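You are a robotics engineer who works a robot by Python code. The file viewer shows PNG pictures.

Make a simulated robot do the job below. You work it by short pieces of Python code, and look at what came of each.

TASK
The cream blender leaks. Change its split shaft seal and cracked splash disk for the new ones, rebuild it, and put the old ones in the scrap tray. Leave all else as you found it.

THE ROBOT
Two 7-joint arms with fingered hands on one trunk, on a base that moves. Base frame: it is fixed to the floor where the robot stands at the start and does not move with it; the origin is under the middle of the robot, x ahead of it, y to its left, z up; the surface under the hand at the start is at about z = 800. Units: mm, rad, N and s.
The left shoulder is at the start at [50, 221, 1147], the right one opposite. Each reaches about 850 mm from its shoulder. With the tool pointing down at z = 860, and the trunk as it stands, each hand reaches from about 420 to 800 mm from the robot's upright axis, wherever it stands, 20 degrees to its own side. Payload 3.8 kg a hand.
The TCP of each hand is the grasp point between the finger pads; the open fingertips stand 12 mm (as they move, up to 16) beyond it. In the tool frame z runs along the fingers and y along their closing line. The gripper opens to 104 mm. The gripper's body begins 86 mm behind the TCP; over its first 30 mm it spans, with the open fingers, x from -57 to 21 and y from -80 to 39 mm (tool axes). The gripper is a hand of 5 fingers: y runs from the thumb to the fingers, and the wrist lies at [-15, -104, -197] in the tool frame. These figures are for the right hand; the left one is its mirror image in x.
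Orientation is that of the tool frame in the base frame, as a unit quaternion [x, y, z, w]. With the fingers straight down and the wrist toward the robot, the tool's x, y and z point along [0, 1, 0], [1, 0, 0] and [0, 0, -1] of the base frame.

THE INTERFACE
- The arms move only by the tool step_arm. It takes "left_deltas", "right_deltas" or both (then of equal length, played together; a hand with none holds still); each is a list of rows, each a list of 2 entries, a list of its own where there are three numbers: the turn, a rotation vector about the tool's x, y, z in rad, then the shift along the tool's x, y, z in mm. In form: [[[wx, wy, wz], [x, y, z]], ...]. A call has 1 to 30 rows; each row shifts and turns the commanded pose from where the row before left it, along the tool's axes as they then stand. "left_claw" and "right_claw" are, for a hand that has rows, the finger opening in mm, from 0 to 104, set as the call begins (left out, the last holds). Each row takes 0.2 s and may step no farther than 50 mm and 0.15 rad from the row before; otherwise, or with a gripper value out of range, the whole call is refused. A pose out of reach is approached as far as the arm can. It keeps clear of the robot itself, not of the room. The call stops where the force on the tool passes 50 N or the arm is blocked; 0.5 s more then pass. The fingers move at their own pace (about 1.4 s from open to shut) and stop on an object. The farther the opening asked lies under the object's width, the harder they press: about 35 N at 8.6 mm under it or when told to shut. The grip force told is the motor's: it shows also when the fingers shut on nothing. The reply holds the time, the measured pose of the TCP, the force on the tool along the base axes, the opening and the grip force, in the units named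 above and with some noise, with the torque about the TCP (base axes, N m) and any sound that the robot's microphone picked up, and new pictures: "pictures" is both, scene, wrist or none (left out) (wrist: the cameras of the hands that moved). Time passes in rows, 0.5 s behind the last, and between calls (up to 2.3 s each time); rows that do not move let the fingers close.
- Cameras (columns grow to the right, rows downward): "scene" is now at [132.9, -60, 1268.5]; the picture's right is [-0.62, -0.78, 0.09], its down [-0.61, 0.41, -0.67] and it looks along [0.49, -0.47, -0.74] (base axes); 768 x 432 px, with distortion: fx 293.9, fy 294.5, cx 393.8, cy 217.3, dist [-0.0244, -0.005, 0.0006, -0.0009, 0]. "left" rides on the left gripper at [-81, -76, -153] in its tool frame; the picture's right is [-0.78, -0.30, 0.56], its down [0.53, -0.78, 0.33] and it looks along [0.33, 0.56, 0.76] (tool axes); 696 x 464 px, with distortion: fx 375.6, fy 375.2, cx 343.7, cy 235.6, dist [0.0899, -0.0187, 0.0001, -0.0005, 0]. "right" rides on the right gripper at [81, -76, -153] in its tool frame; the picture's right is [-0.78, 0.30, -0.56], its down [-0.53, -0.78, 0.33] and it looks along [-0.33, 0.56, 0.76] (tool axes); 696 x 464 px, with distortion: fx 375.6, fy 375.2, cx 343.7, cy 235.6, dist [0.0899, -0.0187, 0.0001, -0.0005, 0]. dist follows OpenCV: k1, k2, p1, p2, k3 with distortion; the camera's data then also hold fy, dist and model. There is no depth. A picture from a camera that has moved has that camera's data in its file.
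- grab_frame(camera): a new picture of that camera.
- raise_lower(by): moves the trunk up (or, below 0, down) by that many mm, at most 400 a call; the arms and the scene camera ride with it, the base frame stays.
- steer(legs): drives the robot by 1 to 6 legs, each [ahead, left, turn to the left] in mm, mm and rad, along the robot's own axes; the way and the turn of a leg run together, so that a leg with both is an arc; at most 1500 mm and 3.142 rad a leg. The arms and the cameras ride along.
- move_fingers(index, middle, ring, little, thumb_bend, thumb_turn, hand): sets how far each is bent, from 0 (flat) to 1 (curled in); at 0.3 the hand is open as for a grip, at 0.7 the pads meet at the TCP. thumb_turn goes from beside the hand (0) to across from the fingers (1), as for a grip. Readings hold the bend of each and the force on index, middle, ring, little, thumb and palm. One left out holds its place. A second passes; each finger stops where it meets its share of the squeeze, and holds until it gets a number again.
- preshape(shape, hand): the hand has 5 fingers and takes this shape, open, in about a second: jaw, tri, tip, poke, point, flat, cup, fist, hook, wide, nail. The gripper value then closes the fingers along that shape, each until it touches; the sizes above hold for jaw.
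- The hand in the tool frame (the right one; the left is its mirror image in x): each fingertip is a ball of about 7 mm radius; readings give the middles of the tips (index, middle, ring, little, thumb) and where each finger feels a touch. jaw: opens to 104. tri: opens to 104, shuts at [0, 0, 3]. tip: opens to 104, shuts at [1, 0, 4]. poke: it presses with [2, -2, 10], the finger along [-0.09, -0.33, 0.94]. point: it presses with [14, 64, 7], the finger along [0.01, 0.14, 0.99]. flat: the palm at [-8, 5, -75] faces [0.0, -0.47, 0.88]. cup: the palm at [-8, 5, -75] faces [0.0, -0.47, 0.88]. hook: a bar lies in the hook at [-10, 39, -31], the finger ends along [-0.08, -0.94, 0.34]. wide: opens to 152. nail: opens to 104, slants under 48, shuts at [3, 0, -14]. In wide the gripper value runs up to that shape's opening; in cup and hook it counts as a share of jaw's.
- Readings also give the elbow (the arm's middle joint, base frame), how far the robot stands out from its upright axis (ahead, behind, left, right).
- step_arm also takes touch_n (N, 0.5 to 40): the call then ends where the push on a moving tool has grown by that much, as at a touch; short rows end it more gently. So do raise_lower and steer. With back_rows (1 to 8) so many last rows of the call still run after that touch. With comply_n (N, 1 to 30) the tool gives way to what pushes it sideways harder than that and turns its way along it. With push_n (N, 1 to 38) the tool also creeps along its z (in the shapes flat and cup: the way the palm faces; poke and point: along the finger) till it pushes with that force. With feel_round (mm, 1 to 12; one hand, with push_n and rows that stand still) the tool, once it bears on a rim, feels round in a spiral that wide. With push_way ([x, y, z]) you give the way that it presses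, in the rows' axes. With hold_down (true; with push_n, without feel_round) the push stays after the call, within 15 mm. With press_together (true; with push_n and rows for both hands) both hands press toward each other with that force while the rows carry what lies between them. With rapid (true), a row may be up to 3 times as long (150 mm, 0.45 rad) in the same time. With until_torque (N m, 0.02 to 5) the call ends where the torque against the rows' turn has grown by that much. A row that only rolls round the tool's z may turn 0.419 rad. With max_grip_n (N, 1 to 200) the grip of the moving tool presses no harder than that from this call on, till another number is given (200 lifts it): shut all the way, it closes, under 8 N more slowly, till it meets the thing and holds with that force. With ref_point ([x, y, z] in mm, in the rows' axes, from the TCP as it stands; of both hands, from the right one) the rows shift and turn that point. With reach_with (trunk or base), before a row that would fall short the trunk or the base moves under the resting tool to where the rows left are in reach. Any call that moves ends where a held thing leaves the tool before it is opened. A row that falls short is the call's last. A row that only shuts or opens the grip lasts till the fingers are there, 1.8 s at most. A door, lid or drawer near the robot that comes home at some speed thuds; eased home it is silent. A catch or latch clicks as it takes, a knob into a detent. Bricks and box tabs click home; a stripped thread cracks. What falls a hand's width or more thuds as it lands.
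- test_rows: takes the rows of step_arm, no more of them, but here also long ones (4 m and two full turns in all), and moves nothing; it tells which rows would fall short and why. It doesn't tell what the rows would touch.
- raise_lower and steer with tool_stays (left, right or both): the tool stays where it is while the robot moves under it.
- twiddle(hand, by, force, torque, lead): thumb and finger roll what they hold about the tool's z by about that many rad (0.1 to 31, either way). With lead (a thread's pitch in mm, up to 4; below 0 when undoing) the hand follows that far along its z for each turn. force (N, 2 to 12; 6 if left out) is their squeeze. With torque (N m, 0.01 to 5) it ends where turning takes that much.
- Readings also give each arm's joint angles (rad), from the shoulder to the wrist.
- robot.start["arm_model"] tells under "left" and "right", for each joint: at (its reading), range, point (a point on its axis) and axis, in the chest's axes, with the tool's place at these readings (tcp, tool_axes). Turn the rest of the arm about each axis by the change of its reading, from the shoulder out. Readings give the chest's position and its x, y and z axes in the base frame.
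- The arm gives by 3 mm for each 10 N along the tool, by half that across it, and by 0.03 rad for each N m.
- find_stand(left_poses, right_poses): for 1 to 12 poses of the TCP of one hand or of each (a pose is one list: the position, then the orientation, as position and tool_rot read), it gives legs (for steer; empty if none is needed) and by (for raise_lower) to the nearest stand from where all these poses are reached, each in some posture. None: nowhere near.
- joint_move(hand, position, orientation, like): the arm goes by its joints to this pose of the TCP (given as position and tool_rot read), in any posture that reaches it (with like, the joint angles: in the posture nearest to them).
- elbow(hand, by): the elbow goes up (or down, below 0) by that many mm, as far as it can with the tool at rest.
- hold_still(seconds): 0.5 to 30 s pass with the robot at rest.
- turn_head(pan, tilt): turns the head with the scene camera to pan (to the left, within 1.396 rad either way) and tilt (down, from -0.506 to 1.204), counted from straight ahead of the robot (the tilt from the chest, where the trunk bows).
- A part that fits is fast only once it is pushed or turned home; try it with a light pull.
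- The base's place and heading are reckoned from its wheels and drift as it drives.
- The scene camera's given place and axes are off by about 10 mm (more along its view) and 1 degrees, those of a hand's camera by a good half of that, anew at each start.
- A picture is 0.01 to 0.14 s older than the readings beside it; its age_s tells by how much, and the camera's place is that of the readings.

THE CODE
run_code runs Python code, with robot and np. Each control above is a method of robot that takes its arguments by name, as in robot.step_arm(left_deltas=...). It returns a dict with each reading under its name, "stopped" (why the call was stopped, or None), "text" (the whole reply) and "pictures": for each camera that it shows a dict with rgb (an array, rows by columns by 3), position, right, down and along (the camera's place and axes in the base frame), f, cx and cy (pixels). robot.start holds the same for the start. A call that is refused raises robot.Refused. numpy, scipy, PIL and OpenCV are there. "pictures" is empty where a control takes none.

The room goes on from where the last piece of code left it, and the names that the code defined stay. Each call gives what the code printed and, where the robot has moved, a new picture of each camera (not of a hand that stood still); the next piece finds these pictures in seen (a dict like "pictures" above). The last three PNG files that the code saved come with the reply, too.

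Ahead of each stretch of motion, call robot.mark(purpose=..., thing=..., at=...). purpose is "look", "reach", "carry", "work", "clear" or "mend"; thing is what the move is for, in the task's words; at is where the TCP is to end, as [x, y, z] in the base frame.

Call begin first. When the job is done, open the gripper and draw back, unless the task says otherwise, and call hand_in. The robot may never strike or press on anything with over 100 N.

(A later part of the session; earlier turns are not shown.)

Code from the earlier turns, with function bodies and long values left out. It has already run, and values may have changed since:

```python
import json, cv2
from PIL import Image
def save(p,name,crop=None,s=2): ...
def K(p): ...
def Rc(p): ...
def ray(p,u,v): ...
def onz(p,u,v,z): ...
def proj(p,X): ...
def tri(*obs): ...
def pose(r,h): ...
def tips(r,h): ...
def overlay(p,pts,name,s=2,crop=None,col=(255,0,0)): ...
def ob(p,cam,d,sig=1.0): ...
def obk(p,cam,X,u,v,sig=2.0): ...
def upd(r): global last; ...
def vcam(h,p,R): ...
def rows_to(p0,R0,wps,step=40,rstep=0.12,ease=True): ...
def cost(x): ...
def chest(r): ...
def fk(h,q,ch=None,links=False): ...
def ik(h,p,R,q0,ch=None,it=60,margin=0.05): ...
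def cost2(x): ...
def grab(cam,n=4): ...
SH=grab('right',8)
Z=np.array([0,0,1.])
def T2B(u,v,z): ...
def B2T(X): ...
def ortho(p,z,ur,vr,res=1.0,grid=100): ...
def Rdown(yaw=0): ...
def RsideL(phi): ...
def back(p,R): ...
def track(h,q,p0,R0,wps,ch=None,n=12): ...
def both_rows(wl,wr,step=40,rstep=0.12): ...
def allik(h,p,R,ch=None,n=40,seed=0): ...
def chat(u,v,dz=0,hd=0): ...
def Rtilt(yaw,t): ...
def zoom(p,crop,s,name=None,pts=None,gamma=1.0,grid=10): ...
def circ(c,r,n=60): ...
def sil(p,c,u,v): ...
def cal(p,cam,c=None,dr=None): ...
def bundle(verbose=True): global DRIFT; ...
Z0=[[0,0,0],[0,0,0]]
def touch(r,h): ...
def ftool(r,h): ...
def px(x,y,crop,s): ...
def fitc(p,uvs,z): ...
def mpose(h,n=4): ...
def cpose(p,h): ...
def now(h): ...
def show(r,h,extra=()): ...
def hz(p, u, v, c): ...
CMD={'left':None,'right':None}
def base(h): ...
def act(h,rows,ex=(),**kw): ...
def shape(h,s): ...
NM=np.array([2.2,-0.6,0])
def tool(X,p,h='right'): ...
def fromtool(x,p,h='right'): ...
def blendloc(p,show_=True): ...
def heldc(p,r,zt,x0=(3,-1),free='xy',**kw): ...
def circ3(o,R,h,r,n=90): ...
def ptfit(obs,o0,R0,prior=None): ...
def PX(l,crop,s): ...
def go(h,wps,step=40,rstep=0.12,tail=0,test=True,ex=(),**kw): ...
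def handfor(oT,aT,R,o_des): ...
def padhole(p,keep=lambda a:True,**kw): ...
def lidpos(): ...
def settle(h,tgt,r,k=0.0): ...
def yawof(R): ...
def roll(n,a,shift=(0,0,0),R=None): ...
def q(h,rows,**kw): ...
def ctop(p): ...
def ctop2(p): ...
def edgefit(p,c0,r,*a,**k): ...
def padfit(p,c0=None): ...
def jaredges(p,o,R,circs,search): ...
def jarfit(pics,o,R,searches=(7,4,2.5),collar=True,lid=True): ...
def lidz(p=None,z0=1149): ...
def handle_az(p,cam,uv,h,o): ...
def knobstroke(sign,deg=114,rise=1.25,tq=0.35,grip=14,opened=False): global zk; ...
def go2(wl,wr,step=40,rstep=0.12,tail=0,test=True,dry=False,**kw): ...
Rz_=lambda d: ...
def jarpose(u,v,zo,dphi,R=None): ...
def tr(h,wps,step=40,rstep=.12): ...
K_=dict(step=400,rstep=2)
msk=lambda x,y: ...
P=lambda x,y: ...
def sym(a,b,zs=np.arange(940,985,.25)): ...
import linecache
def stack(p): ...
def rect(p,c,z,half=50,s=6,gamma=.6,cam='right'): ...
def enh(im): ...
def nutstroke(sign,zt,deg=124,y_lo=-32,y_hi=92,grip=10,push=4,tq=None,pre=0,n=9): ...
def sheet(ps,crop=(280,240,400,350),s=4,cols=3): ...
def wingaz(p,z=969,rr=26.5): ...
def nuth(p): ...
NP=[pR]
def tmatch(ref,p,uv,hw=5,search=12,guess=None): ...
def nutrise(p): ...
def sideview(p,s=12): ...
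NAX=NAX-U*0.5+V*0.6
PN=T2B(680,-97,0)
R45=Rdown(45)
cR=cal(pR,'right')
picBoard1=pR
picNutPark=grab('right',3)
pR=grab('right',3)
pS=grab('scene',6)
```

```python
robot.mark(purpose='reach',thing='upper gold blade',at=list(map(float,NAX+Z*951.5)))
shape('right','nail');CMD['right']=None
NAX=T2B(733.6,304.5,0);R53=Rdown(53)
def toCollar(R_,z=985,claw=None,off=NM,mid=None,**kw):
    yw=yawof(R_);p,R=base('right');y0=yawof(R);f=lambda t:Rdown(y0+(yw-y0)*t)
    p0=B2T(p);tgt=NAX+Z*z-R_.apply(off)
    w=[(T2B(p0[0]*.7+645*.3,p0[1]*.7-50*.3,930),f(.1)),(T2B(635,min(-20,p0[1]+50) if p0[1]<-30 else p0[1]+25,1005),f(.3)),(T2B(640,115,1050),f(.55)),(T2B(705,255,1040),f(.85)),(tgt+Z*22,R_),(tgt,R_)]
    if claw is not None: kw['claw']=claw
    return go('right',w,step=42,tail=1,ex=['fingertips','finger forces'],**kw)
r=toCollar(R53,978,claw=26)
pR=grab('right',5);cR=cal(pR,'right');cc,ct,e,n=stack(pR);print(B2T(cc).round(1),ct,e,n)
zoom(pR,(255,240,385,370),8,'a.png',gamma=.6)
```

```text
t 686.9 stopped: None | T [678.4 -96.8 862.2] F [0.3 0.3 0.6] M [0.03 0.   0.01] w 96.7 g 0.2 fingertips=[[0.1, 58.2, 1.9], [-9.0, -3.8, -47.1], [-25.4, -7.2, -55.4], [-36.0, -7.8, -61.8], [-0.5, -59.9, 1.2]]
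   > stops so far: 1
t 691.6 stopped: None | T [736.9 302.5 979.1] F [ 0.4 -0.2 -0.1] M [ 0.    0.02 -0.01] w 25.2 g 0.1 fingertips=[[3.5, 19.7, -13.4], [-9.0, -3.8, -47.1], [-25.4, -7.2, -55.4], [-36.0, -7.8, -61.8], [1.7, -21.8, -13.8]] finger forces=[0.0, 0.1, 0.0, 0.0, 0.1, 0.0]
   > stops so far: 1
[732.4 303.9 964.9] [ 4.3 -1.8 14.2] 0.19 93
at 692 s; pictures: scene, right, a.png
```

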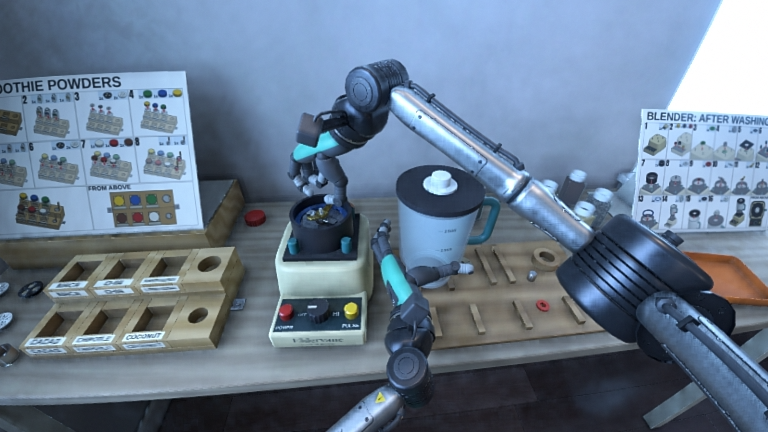

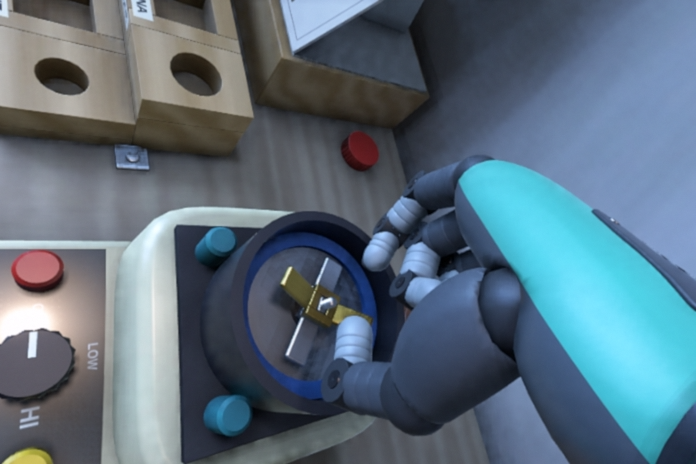

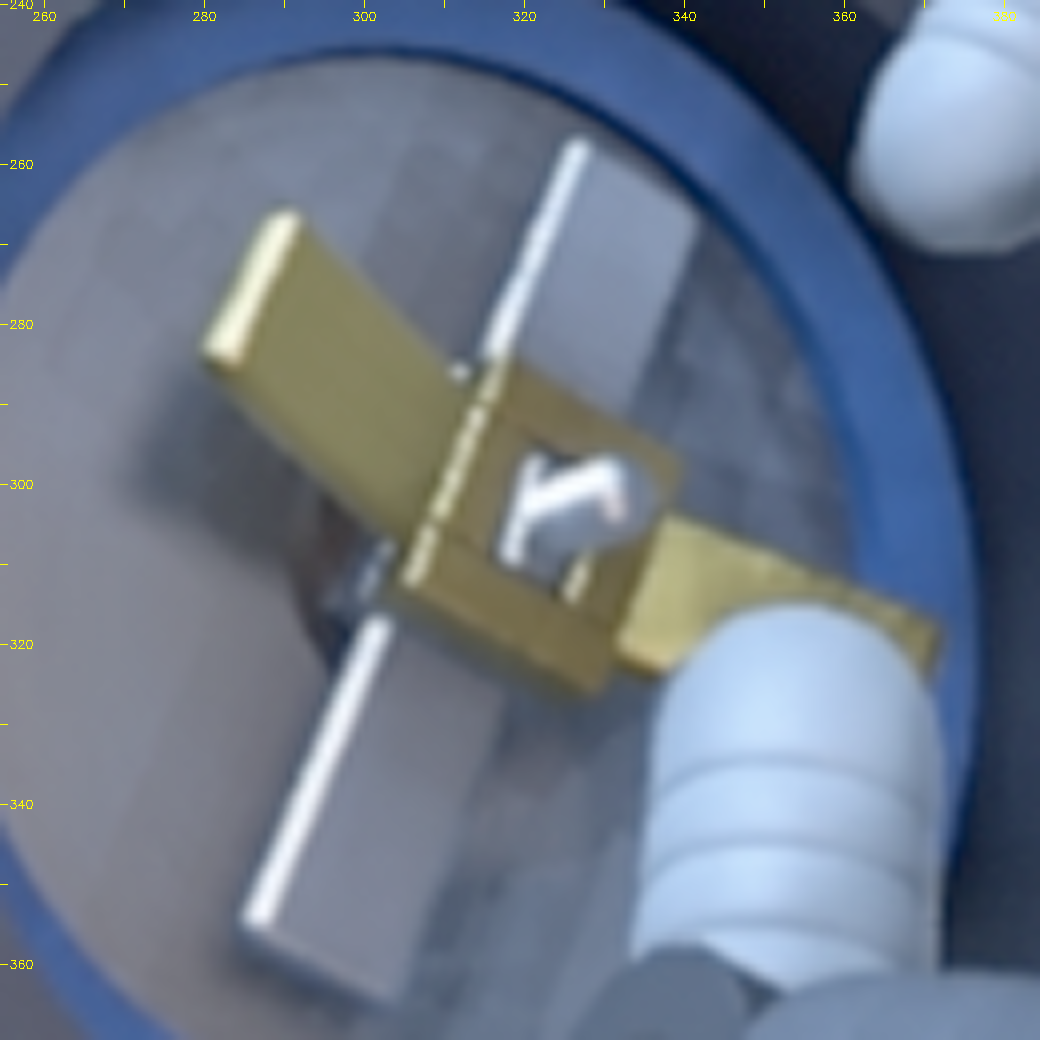

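```python
pS=grab('scene',8);picG0=pR;picG0s=pS
zoom(pS,(280,150,370,240),12,'a.png',gamma=.6)
zoom(pR,(290,170,470,440),4,'b.png',gamma=.6)
pL=grab('left',3);Image.fromarray(pL['rgb']).save('c.png')
```

```text
at 692 s; pictures: a.png, b.png, c.png
```

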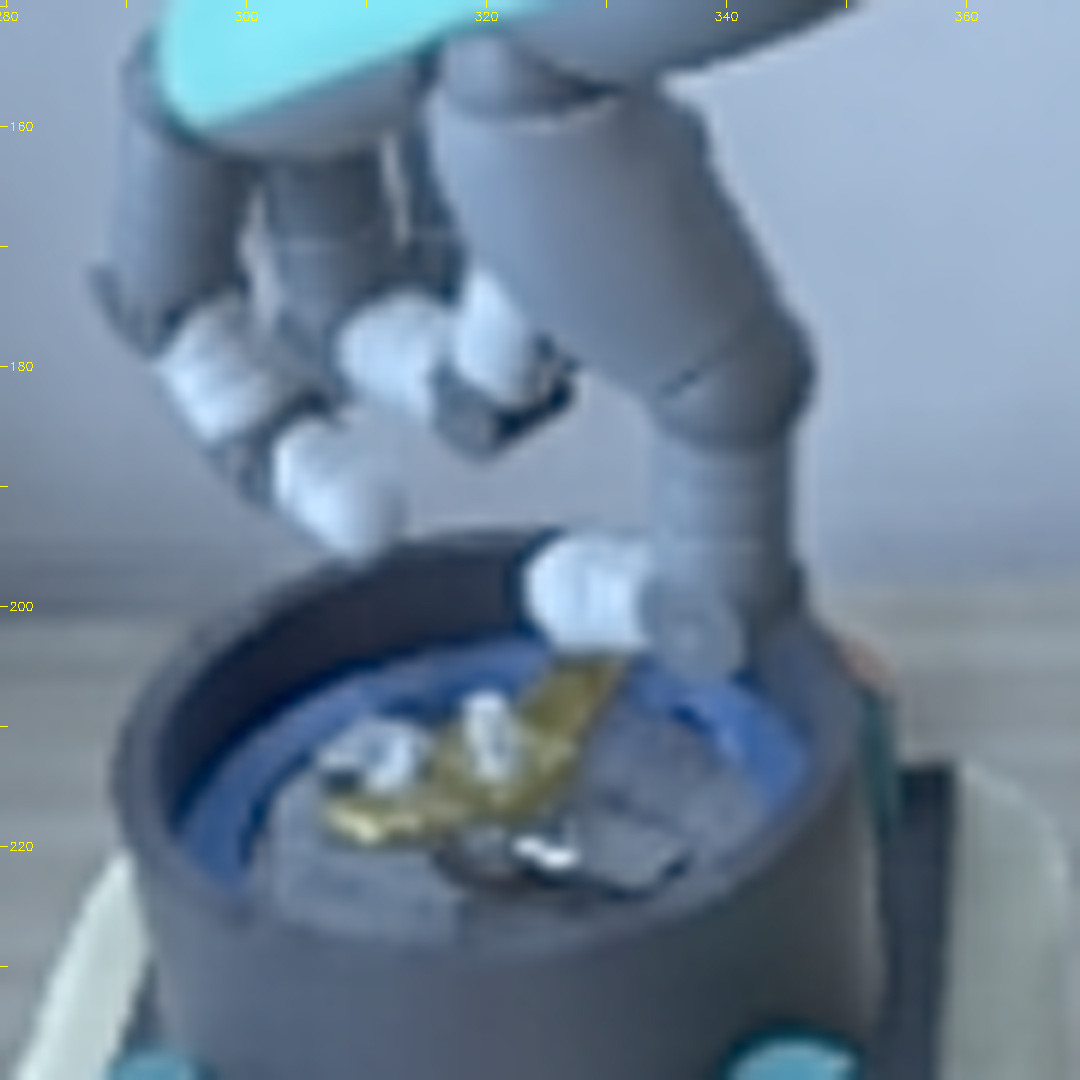

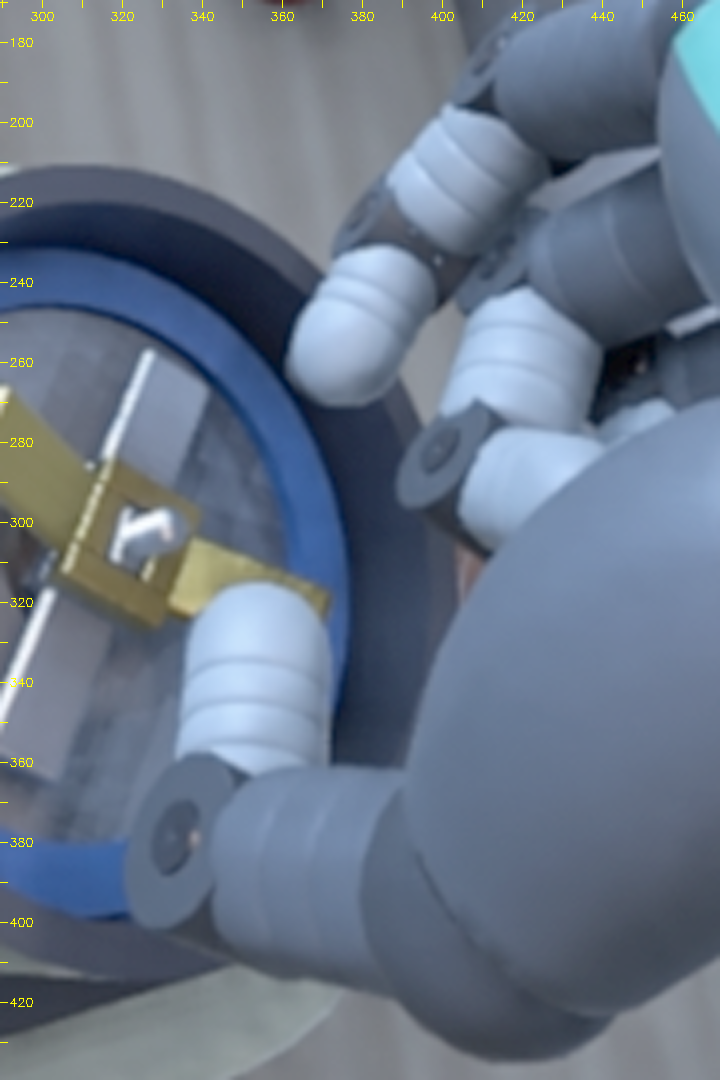

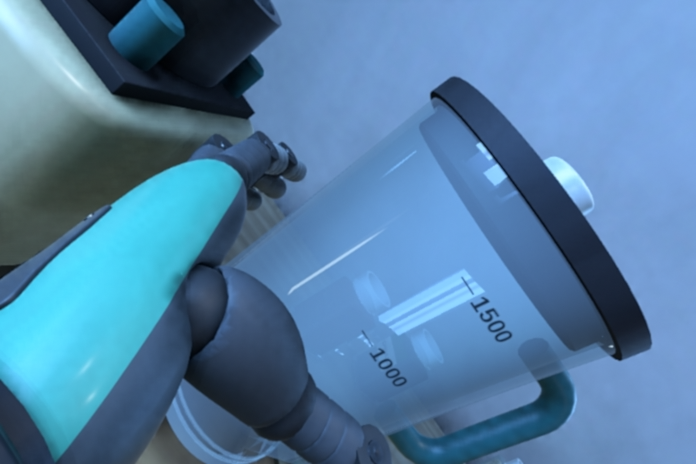

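```python
cS=cal(pS,'scene');cR=cal(pR,'right')
# tie the scene camera to the wrist camera at the pin top
pin=tri((cS,320.2,208.3),(cR,332.5,302));print('pin top',B2T(pin[0]),pin[1],tool(pin[0],pR).round(1))
hs=np.arange(-5,15,.05);d=np.linalg.norm(proj(cR,cc+hs[:,None]*Z)-[332.7,302],axis=1);print('pin top on axis',965+hs[d.argmin()],d.min())
off=np.array([320.2,208.3])-proj(cS,cc+Z*hs[d.argmin()]);print(off)
for nm,a,b in [('thumb IP face',(337.3,202),(333,378)),('index DIP face',(300,189.5),(379,221)),('middle DIP face',(319,184.5),(398.5,283)),('thumb tip',(327.5,199),(354,332)),('index tip',(308.5,191.5),(375,257))]:
    X,e=tri((cS,*(np.array(a)-off)),(cR,*b));print(nm,tool(X,pR).round(1),e)
for x in (6,8,10):
    o_,d_=ray(cR,333,378);t_,R_=cpose(pR,'right');o2=R_.inv().apply(o_-t_);d2=R_.inv().apply(d_);print(x,(o2+d2*(x-o2[0])/d2[0]).round(1))
crop=(255,240,385,370);P=lambda x,y:px(x,y,crop,8)
def sym(c_,cx,a,b,zs=np.arange(940,985,.1)):
    best=min(zs,key=lambda z:np.linalg.norm(((onz(c_,*a,z)+onz(c_,*b,z))/2-cx)[:2]))
    A,B=onz(c_,*a,best),onz(c_,*b,best);t_,R_=cpose(c_,'right')
    return round(best-cx[2]+965,1),R_.inv().apply(A-cx)[:2].round(1),R_.inv().apply(B-cx)[:2].round(1)
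print('gold hub',sym(cR,cc,P(497,350),P(606,690)),sym(cR,cc,P(408,582),P(682,460)))
print('silver tips',sym(cR,cc,P(578,143),P(392,1000)),sym(cR,cc,P(700,212),P(255,918)))
```

```text
pin top [730.1  303.55 971.3 ] [0.3, 0.3] [ 6.  -3.3  7.8]
pin top on axis 968.1999999999999 0.7268643010543965
[-0.35 -0.7 ]
thumb IP face [  6.8 -43.4 -19.2] [0.5, 0.5]
index DIP face [  6.8  37.9 -14.4] [0.9, 0.9]
middle DIP face [ -4.2   2.8 -30.1] [0.8, 0.8]
thumb tip [  2.1 -20.2 -14.1] [0.7, 0.7]
index tip [  4.4  18.2 -16. ] [0.9, 0.9]
6 [  6.  -42.6 -16.9]
8 [  8.  -43.5 -20.5]
10 [ 10.  -44.4 -24. ]
gold hub (np.float64(959.1), array([8.2, 8.7]), array([-8. , -8.3])) (np.float64(959.0), array([ 7.9, -8.6]), array([-7.7,  8.9]))
silver tips (np.float64(951.3), array([ 5.3, 30.5]), array([ -4.9, -29.8])) (np.float64(952.3), array([-5.5, 30.6]), array([  6.2, -29.5]))
at 692 s; pictures: none, as the robot has not moved
```

```python
cb1=cal(picBoard1,'right');cS=cal(pS,'scene')
c,rr,e,n=edgefit(cb1,T2B(611.5,-90,814),12.5,'xyr',search=8,n=90);c,rr,e,n=edgefit(cb1,c,rr,'xyr',search=3,n=90);print('new seal',B2T(c).round(1),rr,e,n)
c2,r2,e,n=edgefit(cb1,c,5.3,'r',search=3,n=60);print('hole',r2,e,n)
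zoom(cS,(520,235,575,280),18,'a.png',gamma=.7,pts=np.r_[circ(T2B(714,-148,827),26,30),circ(T2B(714,-148,810),26,30)])
zoom(cb1,(340,340,470,450),7,'b.png',gamma=.7,pts=np.r_[circ(T2B(714,-148,827),26,30),circ(T2B(714,-148,810),26,30)])
RX=T2B(714,-148,0)
for ys in ([53,70,80,90,100,110],[30,0,-30,-45,-60,-75]):
    tr('right',[(T2B(640,100,1050),Rdown(53)),(RX+Z*900,Rdown(53))]+[(RX+Z*825,Rdown(y)) for y in ys],**K_)
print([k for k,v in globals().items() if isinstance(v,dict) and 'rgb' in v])
```

```text
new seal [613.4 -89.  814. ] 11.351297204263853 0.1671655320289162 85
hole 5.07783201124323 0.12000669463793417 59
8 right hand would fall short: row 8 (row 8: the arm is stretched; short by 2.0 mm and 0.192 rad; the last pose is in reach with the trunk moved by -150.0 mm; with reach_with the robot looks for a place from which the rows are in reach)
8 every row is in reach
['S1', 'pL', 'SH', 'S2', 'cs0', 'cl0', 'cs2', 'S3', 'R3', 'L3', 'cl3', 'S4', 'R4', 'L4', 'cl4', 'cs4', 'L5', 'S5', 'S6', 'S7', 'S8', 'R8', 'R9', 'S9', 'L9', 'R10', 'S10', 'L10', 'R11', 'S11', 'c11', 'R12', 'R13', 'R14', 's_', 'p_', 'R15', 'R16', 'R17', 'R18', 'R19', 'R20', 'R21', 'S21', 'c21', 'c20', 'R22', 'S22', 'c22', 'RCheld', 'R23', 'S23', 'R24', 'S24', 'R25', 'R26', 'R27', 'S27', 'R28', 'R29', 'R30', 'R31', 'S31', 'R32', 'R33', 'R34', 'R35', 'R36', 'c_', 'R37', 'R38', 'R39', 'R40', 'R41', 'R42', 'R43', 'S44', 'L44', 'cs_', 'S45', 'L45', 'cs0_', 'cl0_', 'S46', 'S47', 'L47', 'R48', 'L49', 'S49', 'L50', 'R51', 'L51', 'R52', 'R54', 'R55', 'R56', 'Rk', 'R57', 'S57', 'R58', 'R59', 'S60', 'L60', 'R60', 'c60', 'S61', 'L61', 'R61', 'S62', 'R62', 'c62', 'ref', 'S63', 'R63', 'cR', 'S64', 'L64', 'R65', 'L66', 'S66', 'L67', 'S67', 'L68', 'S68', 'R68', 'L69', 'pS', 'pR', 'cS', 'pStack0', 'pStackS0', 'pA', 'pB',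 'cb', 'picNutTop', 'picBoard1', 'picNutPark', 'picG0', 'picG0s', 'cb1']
at 692 s; pictures: scene, a.png, b.png
```

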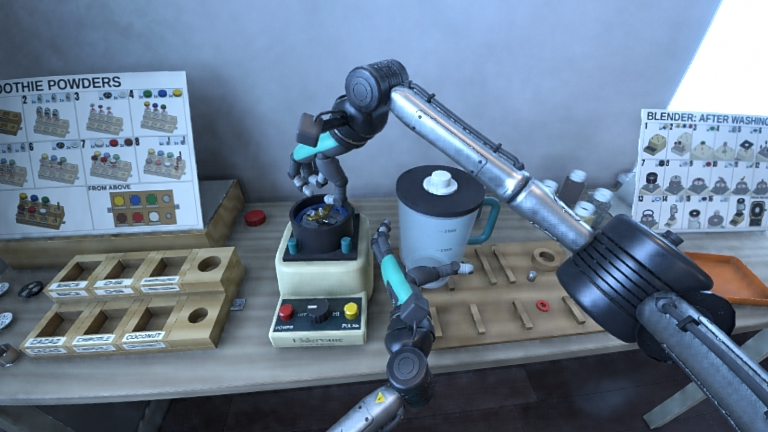

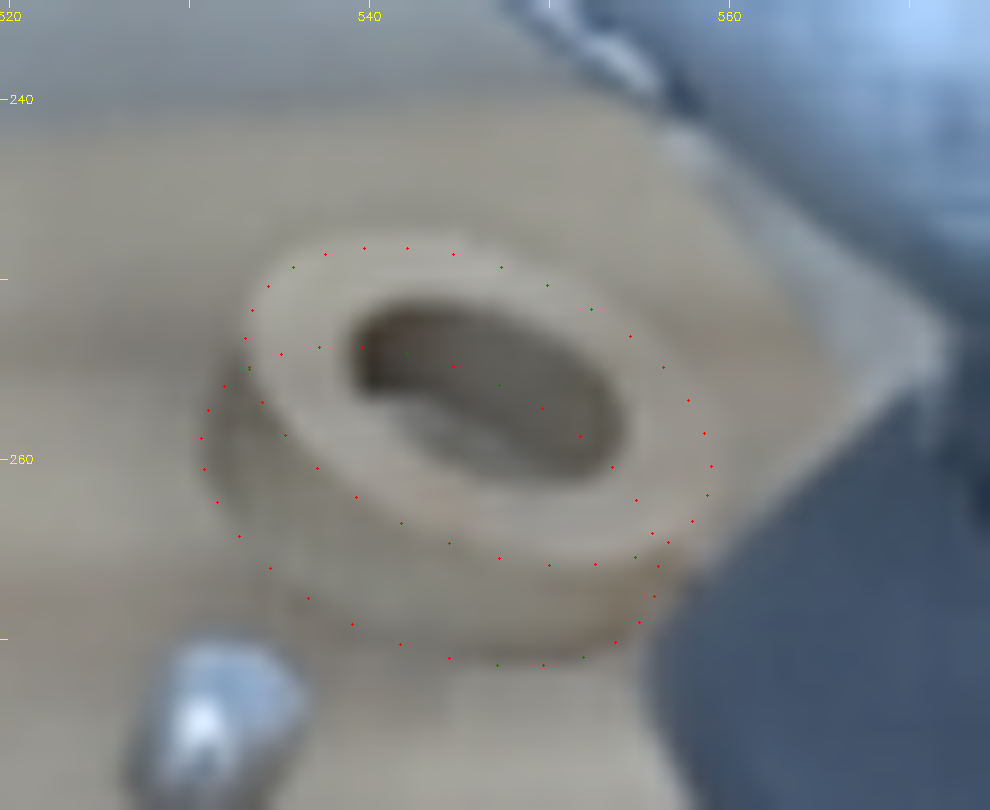

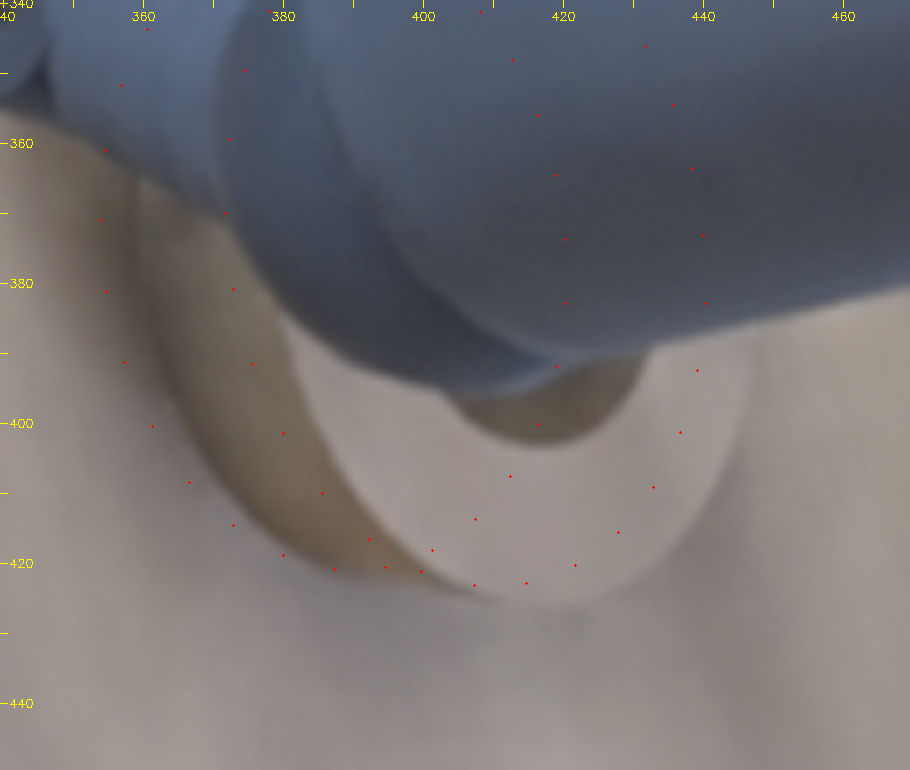

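```python
keepm=lambda x,y:y<390-(x-430)*.2 or x<381
c,rr,e,n=edgefit(cb1,T2B(716,-150,829),26,'xyr',search=5,n=120,mask=keepm);print('ring',B2T(c).round(1),rr,e,n)
for z in (826,829,832):
    a_=edgefit(cb1,T2B(716,-150,z),26,'xy',search=6,n=120,mask=keepm);b_=edgefit(cS,T2B(716,-150,z),14.5,'xyr',search=2,n=60);print(z,B2T(a_[0]).round(1),a_[2:],B2T(b_[0]).round(1),b_[1:])
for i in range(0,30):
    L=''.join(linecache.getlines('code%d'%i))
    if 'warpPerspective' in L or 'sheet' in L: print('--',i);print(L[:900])
```

```text
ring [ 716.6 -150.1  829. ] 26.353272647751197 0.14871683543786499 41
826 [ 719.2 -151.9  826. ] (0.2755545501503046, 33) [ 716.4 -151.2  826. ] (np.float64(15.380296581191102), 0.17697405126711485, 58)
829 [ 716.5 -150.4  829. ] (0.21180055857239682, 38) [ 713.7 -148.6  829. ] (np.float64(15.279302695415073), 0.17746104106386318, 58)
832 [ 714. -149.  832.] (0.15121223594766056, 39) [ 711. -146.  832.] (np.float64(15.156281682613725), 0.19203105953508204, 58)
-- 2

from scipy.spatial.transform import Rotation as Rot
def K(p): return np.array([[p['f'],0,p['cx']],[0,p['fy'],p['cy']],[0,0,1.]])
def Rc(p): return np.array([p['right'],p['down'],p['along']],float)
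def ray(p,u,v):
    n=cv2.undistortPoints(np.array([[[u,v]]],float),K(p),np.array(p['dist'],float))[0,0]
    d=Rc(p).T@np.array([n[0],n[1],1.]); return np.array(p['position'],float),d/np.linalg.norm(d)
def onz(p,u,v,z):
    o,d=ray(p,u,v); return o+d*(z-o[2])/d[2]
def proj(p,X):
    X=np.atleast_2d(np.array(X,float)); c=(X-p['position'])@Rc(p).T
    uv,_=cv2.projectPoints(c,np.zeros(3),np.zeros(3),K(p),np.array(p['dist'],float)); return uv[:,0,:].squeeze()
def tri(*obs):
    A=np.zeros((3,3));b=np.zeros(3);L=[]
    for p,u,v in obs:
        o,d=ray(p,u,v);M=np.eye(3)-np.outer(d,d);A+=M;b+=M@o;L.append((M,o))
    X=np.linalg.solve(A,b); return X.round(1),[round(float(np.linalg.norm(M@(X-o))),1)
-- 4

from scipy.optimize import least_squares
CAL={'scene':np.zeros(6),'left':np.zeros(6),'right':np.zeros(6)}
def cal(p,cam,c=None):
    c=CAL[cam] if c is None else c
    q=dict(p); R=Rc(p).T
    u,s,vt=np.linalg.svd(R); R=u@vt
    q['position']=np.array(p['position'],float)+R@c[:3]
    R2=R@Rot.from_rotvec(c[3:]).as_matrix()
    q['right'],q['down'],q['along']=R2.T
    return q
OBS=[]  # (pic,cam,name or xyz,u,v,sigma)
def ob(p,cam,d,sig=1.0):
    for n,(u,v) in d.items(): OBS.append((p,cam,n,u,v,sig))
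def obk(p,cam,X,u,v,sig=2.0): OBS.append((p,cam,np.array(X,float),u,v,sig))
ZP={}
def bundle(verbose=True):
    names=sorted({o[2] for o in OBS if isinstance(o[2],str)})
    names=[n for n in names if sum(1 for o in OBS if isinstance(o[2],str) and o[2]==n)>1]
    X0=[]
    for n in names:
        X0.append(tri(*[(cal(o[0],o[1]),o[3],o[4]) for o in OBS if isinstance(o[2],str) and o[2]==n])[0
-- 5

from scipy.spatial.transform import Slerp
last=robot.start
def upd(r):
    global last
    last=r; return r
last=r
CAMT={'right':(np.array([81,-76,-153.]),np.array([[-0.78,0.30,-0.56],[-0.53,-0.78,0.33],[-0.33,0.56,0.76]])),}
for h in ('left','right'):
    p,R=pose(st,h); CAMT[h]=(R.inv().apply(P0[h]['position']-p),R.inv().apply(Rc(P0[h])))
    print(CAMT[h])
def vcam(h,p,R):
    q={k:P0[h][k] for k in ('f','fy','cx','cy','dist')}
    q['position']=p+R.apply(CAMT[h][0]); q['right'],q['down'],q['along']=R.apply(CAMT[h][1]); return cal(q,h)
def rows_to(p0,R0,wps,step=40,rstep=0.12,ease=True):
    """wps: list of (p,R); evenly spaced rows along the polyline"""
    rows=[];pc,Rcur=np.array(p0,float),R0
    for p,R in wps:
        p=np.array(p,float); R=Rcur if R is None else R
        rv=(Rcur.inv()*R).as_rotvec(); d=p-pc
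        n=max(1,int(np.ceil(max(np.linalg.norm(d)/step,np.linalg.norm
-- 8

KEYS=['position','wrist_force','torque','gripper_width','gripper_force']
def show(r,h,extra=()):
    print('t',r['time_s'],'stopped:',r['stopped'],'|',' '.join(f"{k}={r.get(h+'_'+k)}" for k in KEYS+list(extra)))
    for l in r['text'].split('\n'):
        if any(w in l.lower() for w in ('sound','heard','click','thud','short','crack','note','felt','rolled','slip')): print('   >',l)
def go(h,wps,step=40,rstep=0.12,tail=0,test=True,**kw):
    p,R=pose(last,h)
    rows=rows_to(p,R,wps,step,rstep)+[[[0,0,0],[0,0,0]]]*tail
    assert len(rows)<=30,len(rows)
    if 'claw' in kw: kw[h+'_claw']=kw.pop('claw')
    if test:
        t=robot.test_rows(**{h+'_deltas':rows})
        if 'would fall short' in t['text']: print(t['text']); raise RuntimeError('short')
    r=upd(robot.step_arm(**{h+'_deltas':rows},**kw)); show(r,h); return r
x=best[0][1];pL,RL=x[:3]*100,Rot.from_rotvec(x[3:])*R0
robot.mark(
at 692 s; pictures: none, as the robot has not moved
```

```python
Image.fromarray(cv2.resize(SH['rgb'],None,fx=2.2,fy=2.2,interpolation=cv2.INTER_CUBIC)).save('a.png')
```

```text
at 692 s; pictures: a.png
```

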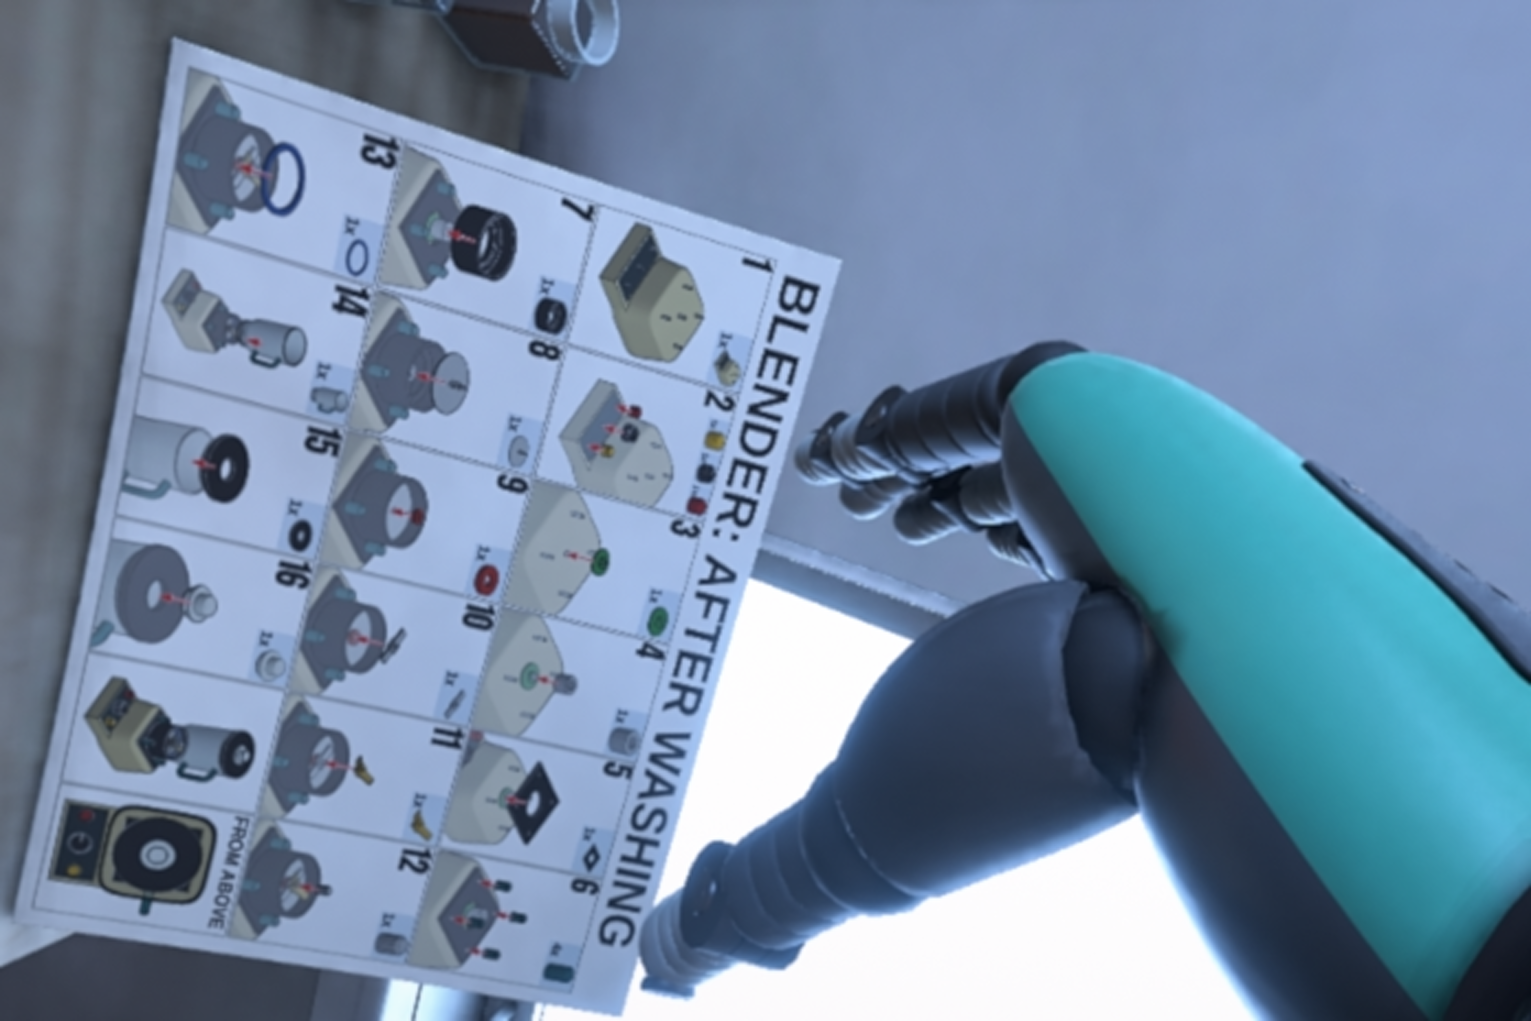

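```python
p,R=now('right');pinX=p+R.apply([6.0,-3.1,0]);print(B2T(pinX))
robot.mark(purpose='reach',thing='blade plate',at=list(map(float,pinX*[1,1,0]+Z*955.5)))
CMD['right']=None
tg=pinX*[1,1,0]-R.apply(NM)
r=go('right',[(tg+Z*966,R)],step=5,tail=2,claw=14,ex=['fingertips'])
def pinpos(p,ztop,cz=None):
    c_=cal(p,'right');return c_
pR=grab('right',4);cR=cal(pR,'right');cc,ct,e,n=stack(pR);print(B2T(cc).round(1),ct,e,n)
uv,sc=tmatch(picG0,pR,(318,305),7,14,guess=proj(cR,onz(cal(picG0,'right'),318,305,962.5)))
X1=onz(cR,*uv,cc[2]-2.5);X0=onz(cal(picG0,'right'),318,305,964.9-2.5)
print(sc,'pin in tool',(tool(X1,pR)-tool(X0,picG0)+[6,-3.1,0]).round(1))
zoom(pR,(280,240,410,370),8,'a.png',gamma=.6)
```

```text
[730.22 303.68 979.09]
t 692.8 stopped: None | T [732.8 300.5 969. ] F [-0.6  0.6 -0.1] M [ 0.01 -0.02 -0.03] w 13.5 g 0.1 fingertips=[[3.2, 13.6, -14.3], [-9.0, -3.4, -47.6], [-25.4, -7.2, -55.4], [-36.0, -7.8, -61.8], [3.7, -14.7, -14.8]]
   > stops so far: 1
[733.2 303.2 966. ] [1.3 2.3 3.1] 0.27 75
0.99014366 pin in tool [  3.1   0.9 -11.1]
at 693 s; pictures: scene, right, a.png
```

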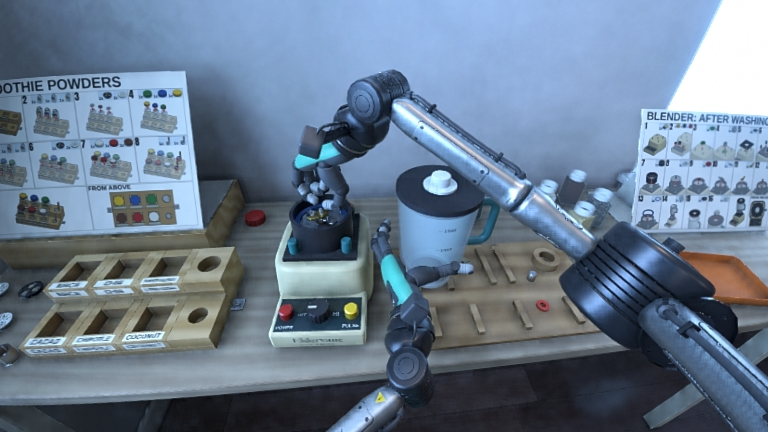

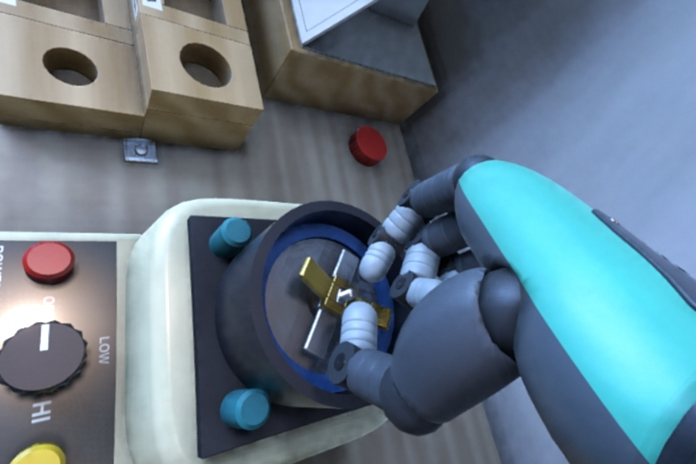

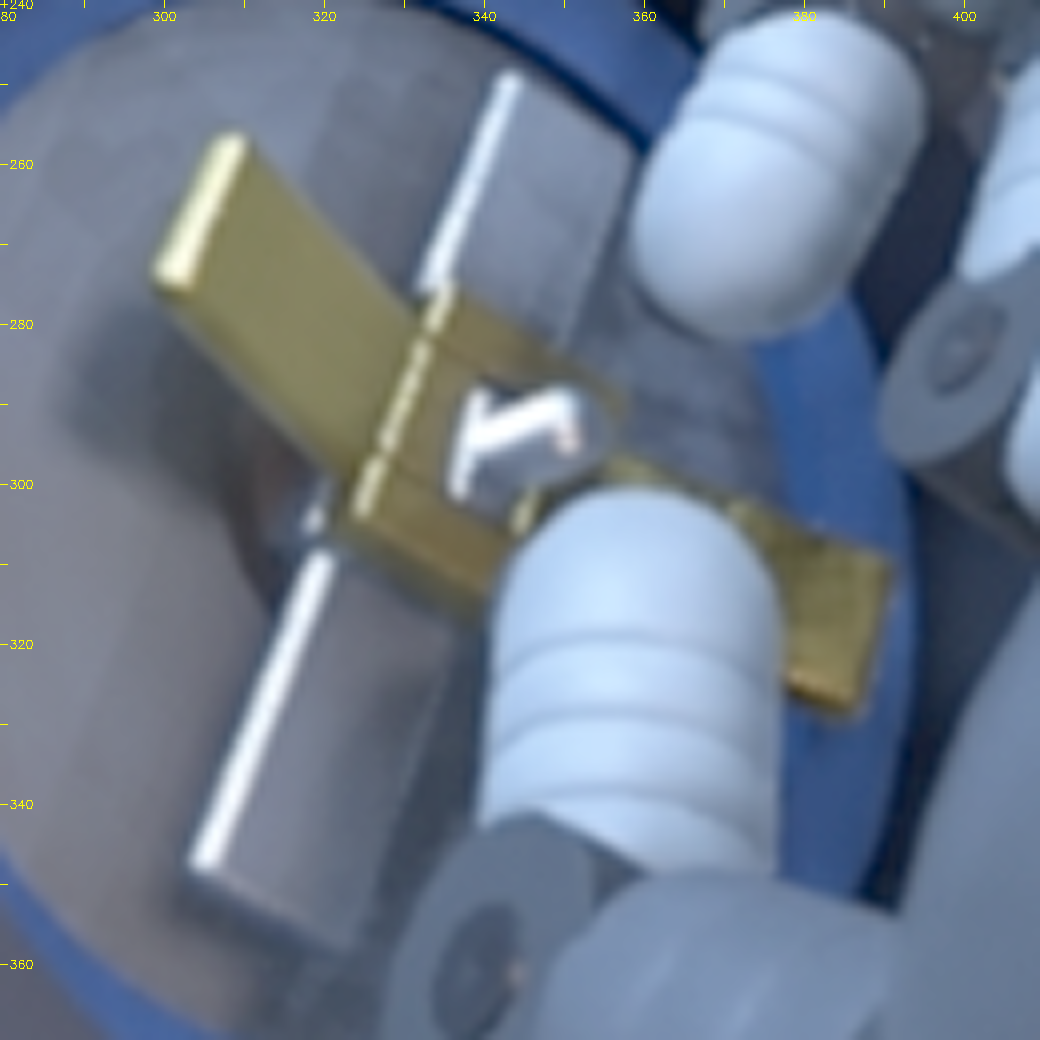

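```python
r=act('right',[[[0,0,0],[0,0.4,3]],[[0,0,0],[0,0.4,3]]]+[[[0,0,0],[0,0,2]]]*6,touch_n=2,ex=['finger forces'])
pR=grab('right',3);print(stack(pR)[1:],touch(r,'right'))
r=act('right',[Z0]*4,claw=0,max_grip_n=14,ex=['finger forces','fingertips']);print(touch(r,'right'))
pG=grab('right',3);print(stack(pG)[1:])
sheet([pR,pG],crop=(290,230,420,360),s=5,cols=2)
```

```text
t 694.5 stopped: None | T [733.9 302.5 952.5] F [-0.4  0.4  0.8] M [-0.01 -0.04  0.  ] w 13.6 g 0.1 finger forces=[1.0, 0.0, 0.0, 0.0, 0.1, 0.0]
   > stops so far: 1
(array([  1.5,   1.2, -12. ]), 0.29, 74) ['right_touch: [[7.0, 10.2, -6.6], -, -, -, -]']
t 696.0 stopped: None | T [733.6 304.8 952.2] F [1.5 2.3 1.7] M [ 0.02 -0.02  0.01] w 2.5 g 14.2 finger forces=[12.5, 0.0, 0.0, 0.0, 8.6, 0.0] fingertips=[[3.4, 6.2, -15.3], [-8.8, -3.9, -55.3], [-24.8, -6.5, -62.0], [-36.0, -7.0, -68.5], [3.2, -7.8, -17.4]]
   > stops so far: 1
['right_touch: [[2.9, 2.2, -8.6], -, -, -, [1.9, -3.2, -13.9]]']
(array([  1.3,  -0.4, -12.4]), 0.27, 76)
at 696 s; pictures: scene, right, a.png
```

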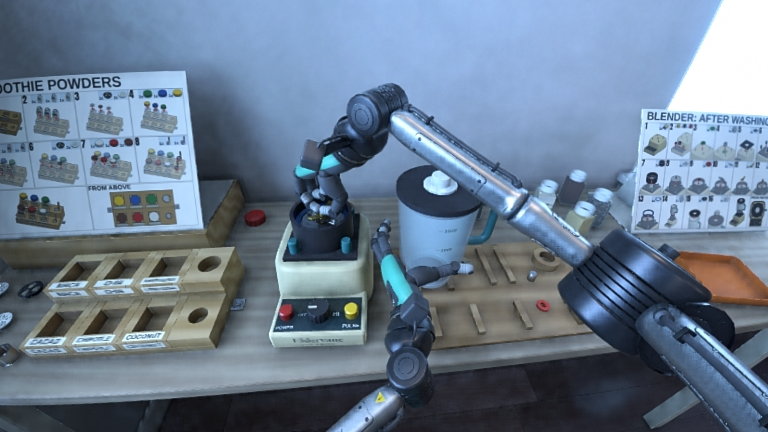

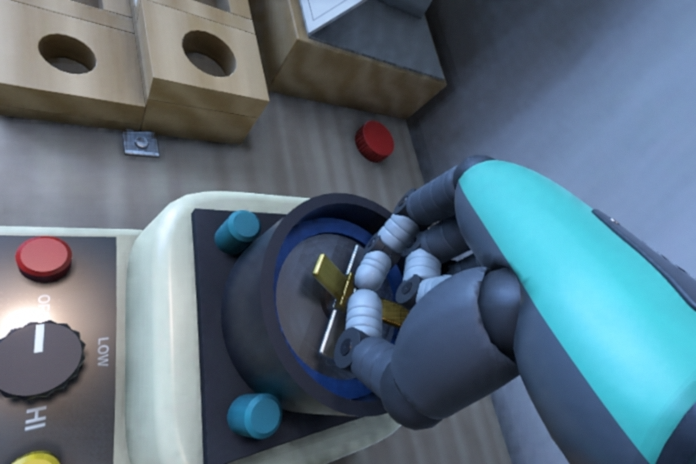

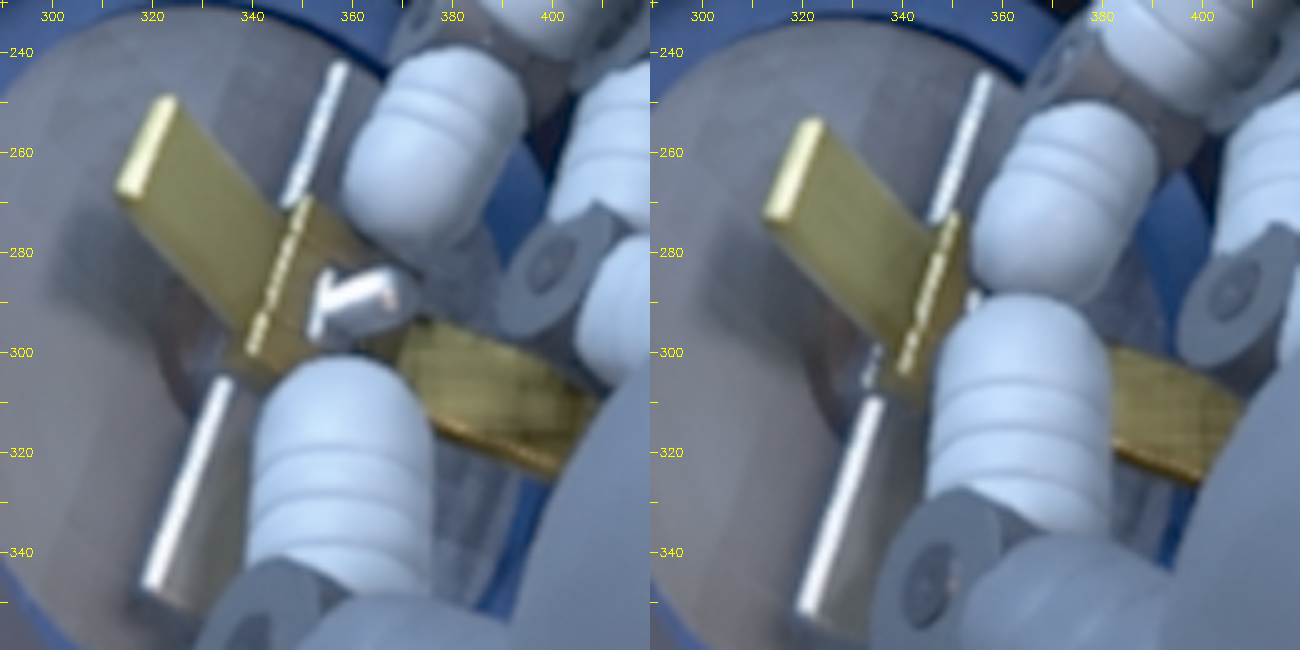

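```python
robot.mark(purpose='carry',thing='blade plate',at=list(map(float,T2B(716,-150,838))))
r=act('right',[[[0,0,0],[0,0.2,-2]],[[0,0,0],[0,0.2,-2.5]],[[0,0,0],[0,0,-3]],Z0],ex=['finger forces','fingertips']);print(touch(r,'right'))
pR=grab('right',3);print(stack(pR)[1:]);pS=grab('scene',4)
sheet([pG,pR],crop=(260,200,420,410),s=4,cols=2);zoom(pS,(285,175,360,245),12,'b.png',gamma=.6)
```

```text
t 697.1 stopped: None | T [735.3 302.3 957.7] F [ 0.9  0.6 -2.2] M [ 0.03 -0.03  0.  ] w 0.0 g 13.7 finger forces=[10.8, 0.0, 0.0, 0.0, 9.4, 0.1] fingertips=[[5.4, 6.5, -13.0], [-9.0, -1.5, -58.3], [-25.4, -5.9, -64.6], [-37.2, -5.1, -69.6], [3.7, -7.7, -14.9]]
   > stops so far: 1
['right_touch: [[2.3, 0.9, -8.9], -, -, -, [3.0, -3.1, -13.2]]']
(array([ 1. , -0.2, -6.8]), 0.18, 83)
at 697 s; pictures: scene, right, a.png, b.png
```

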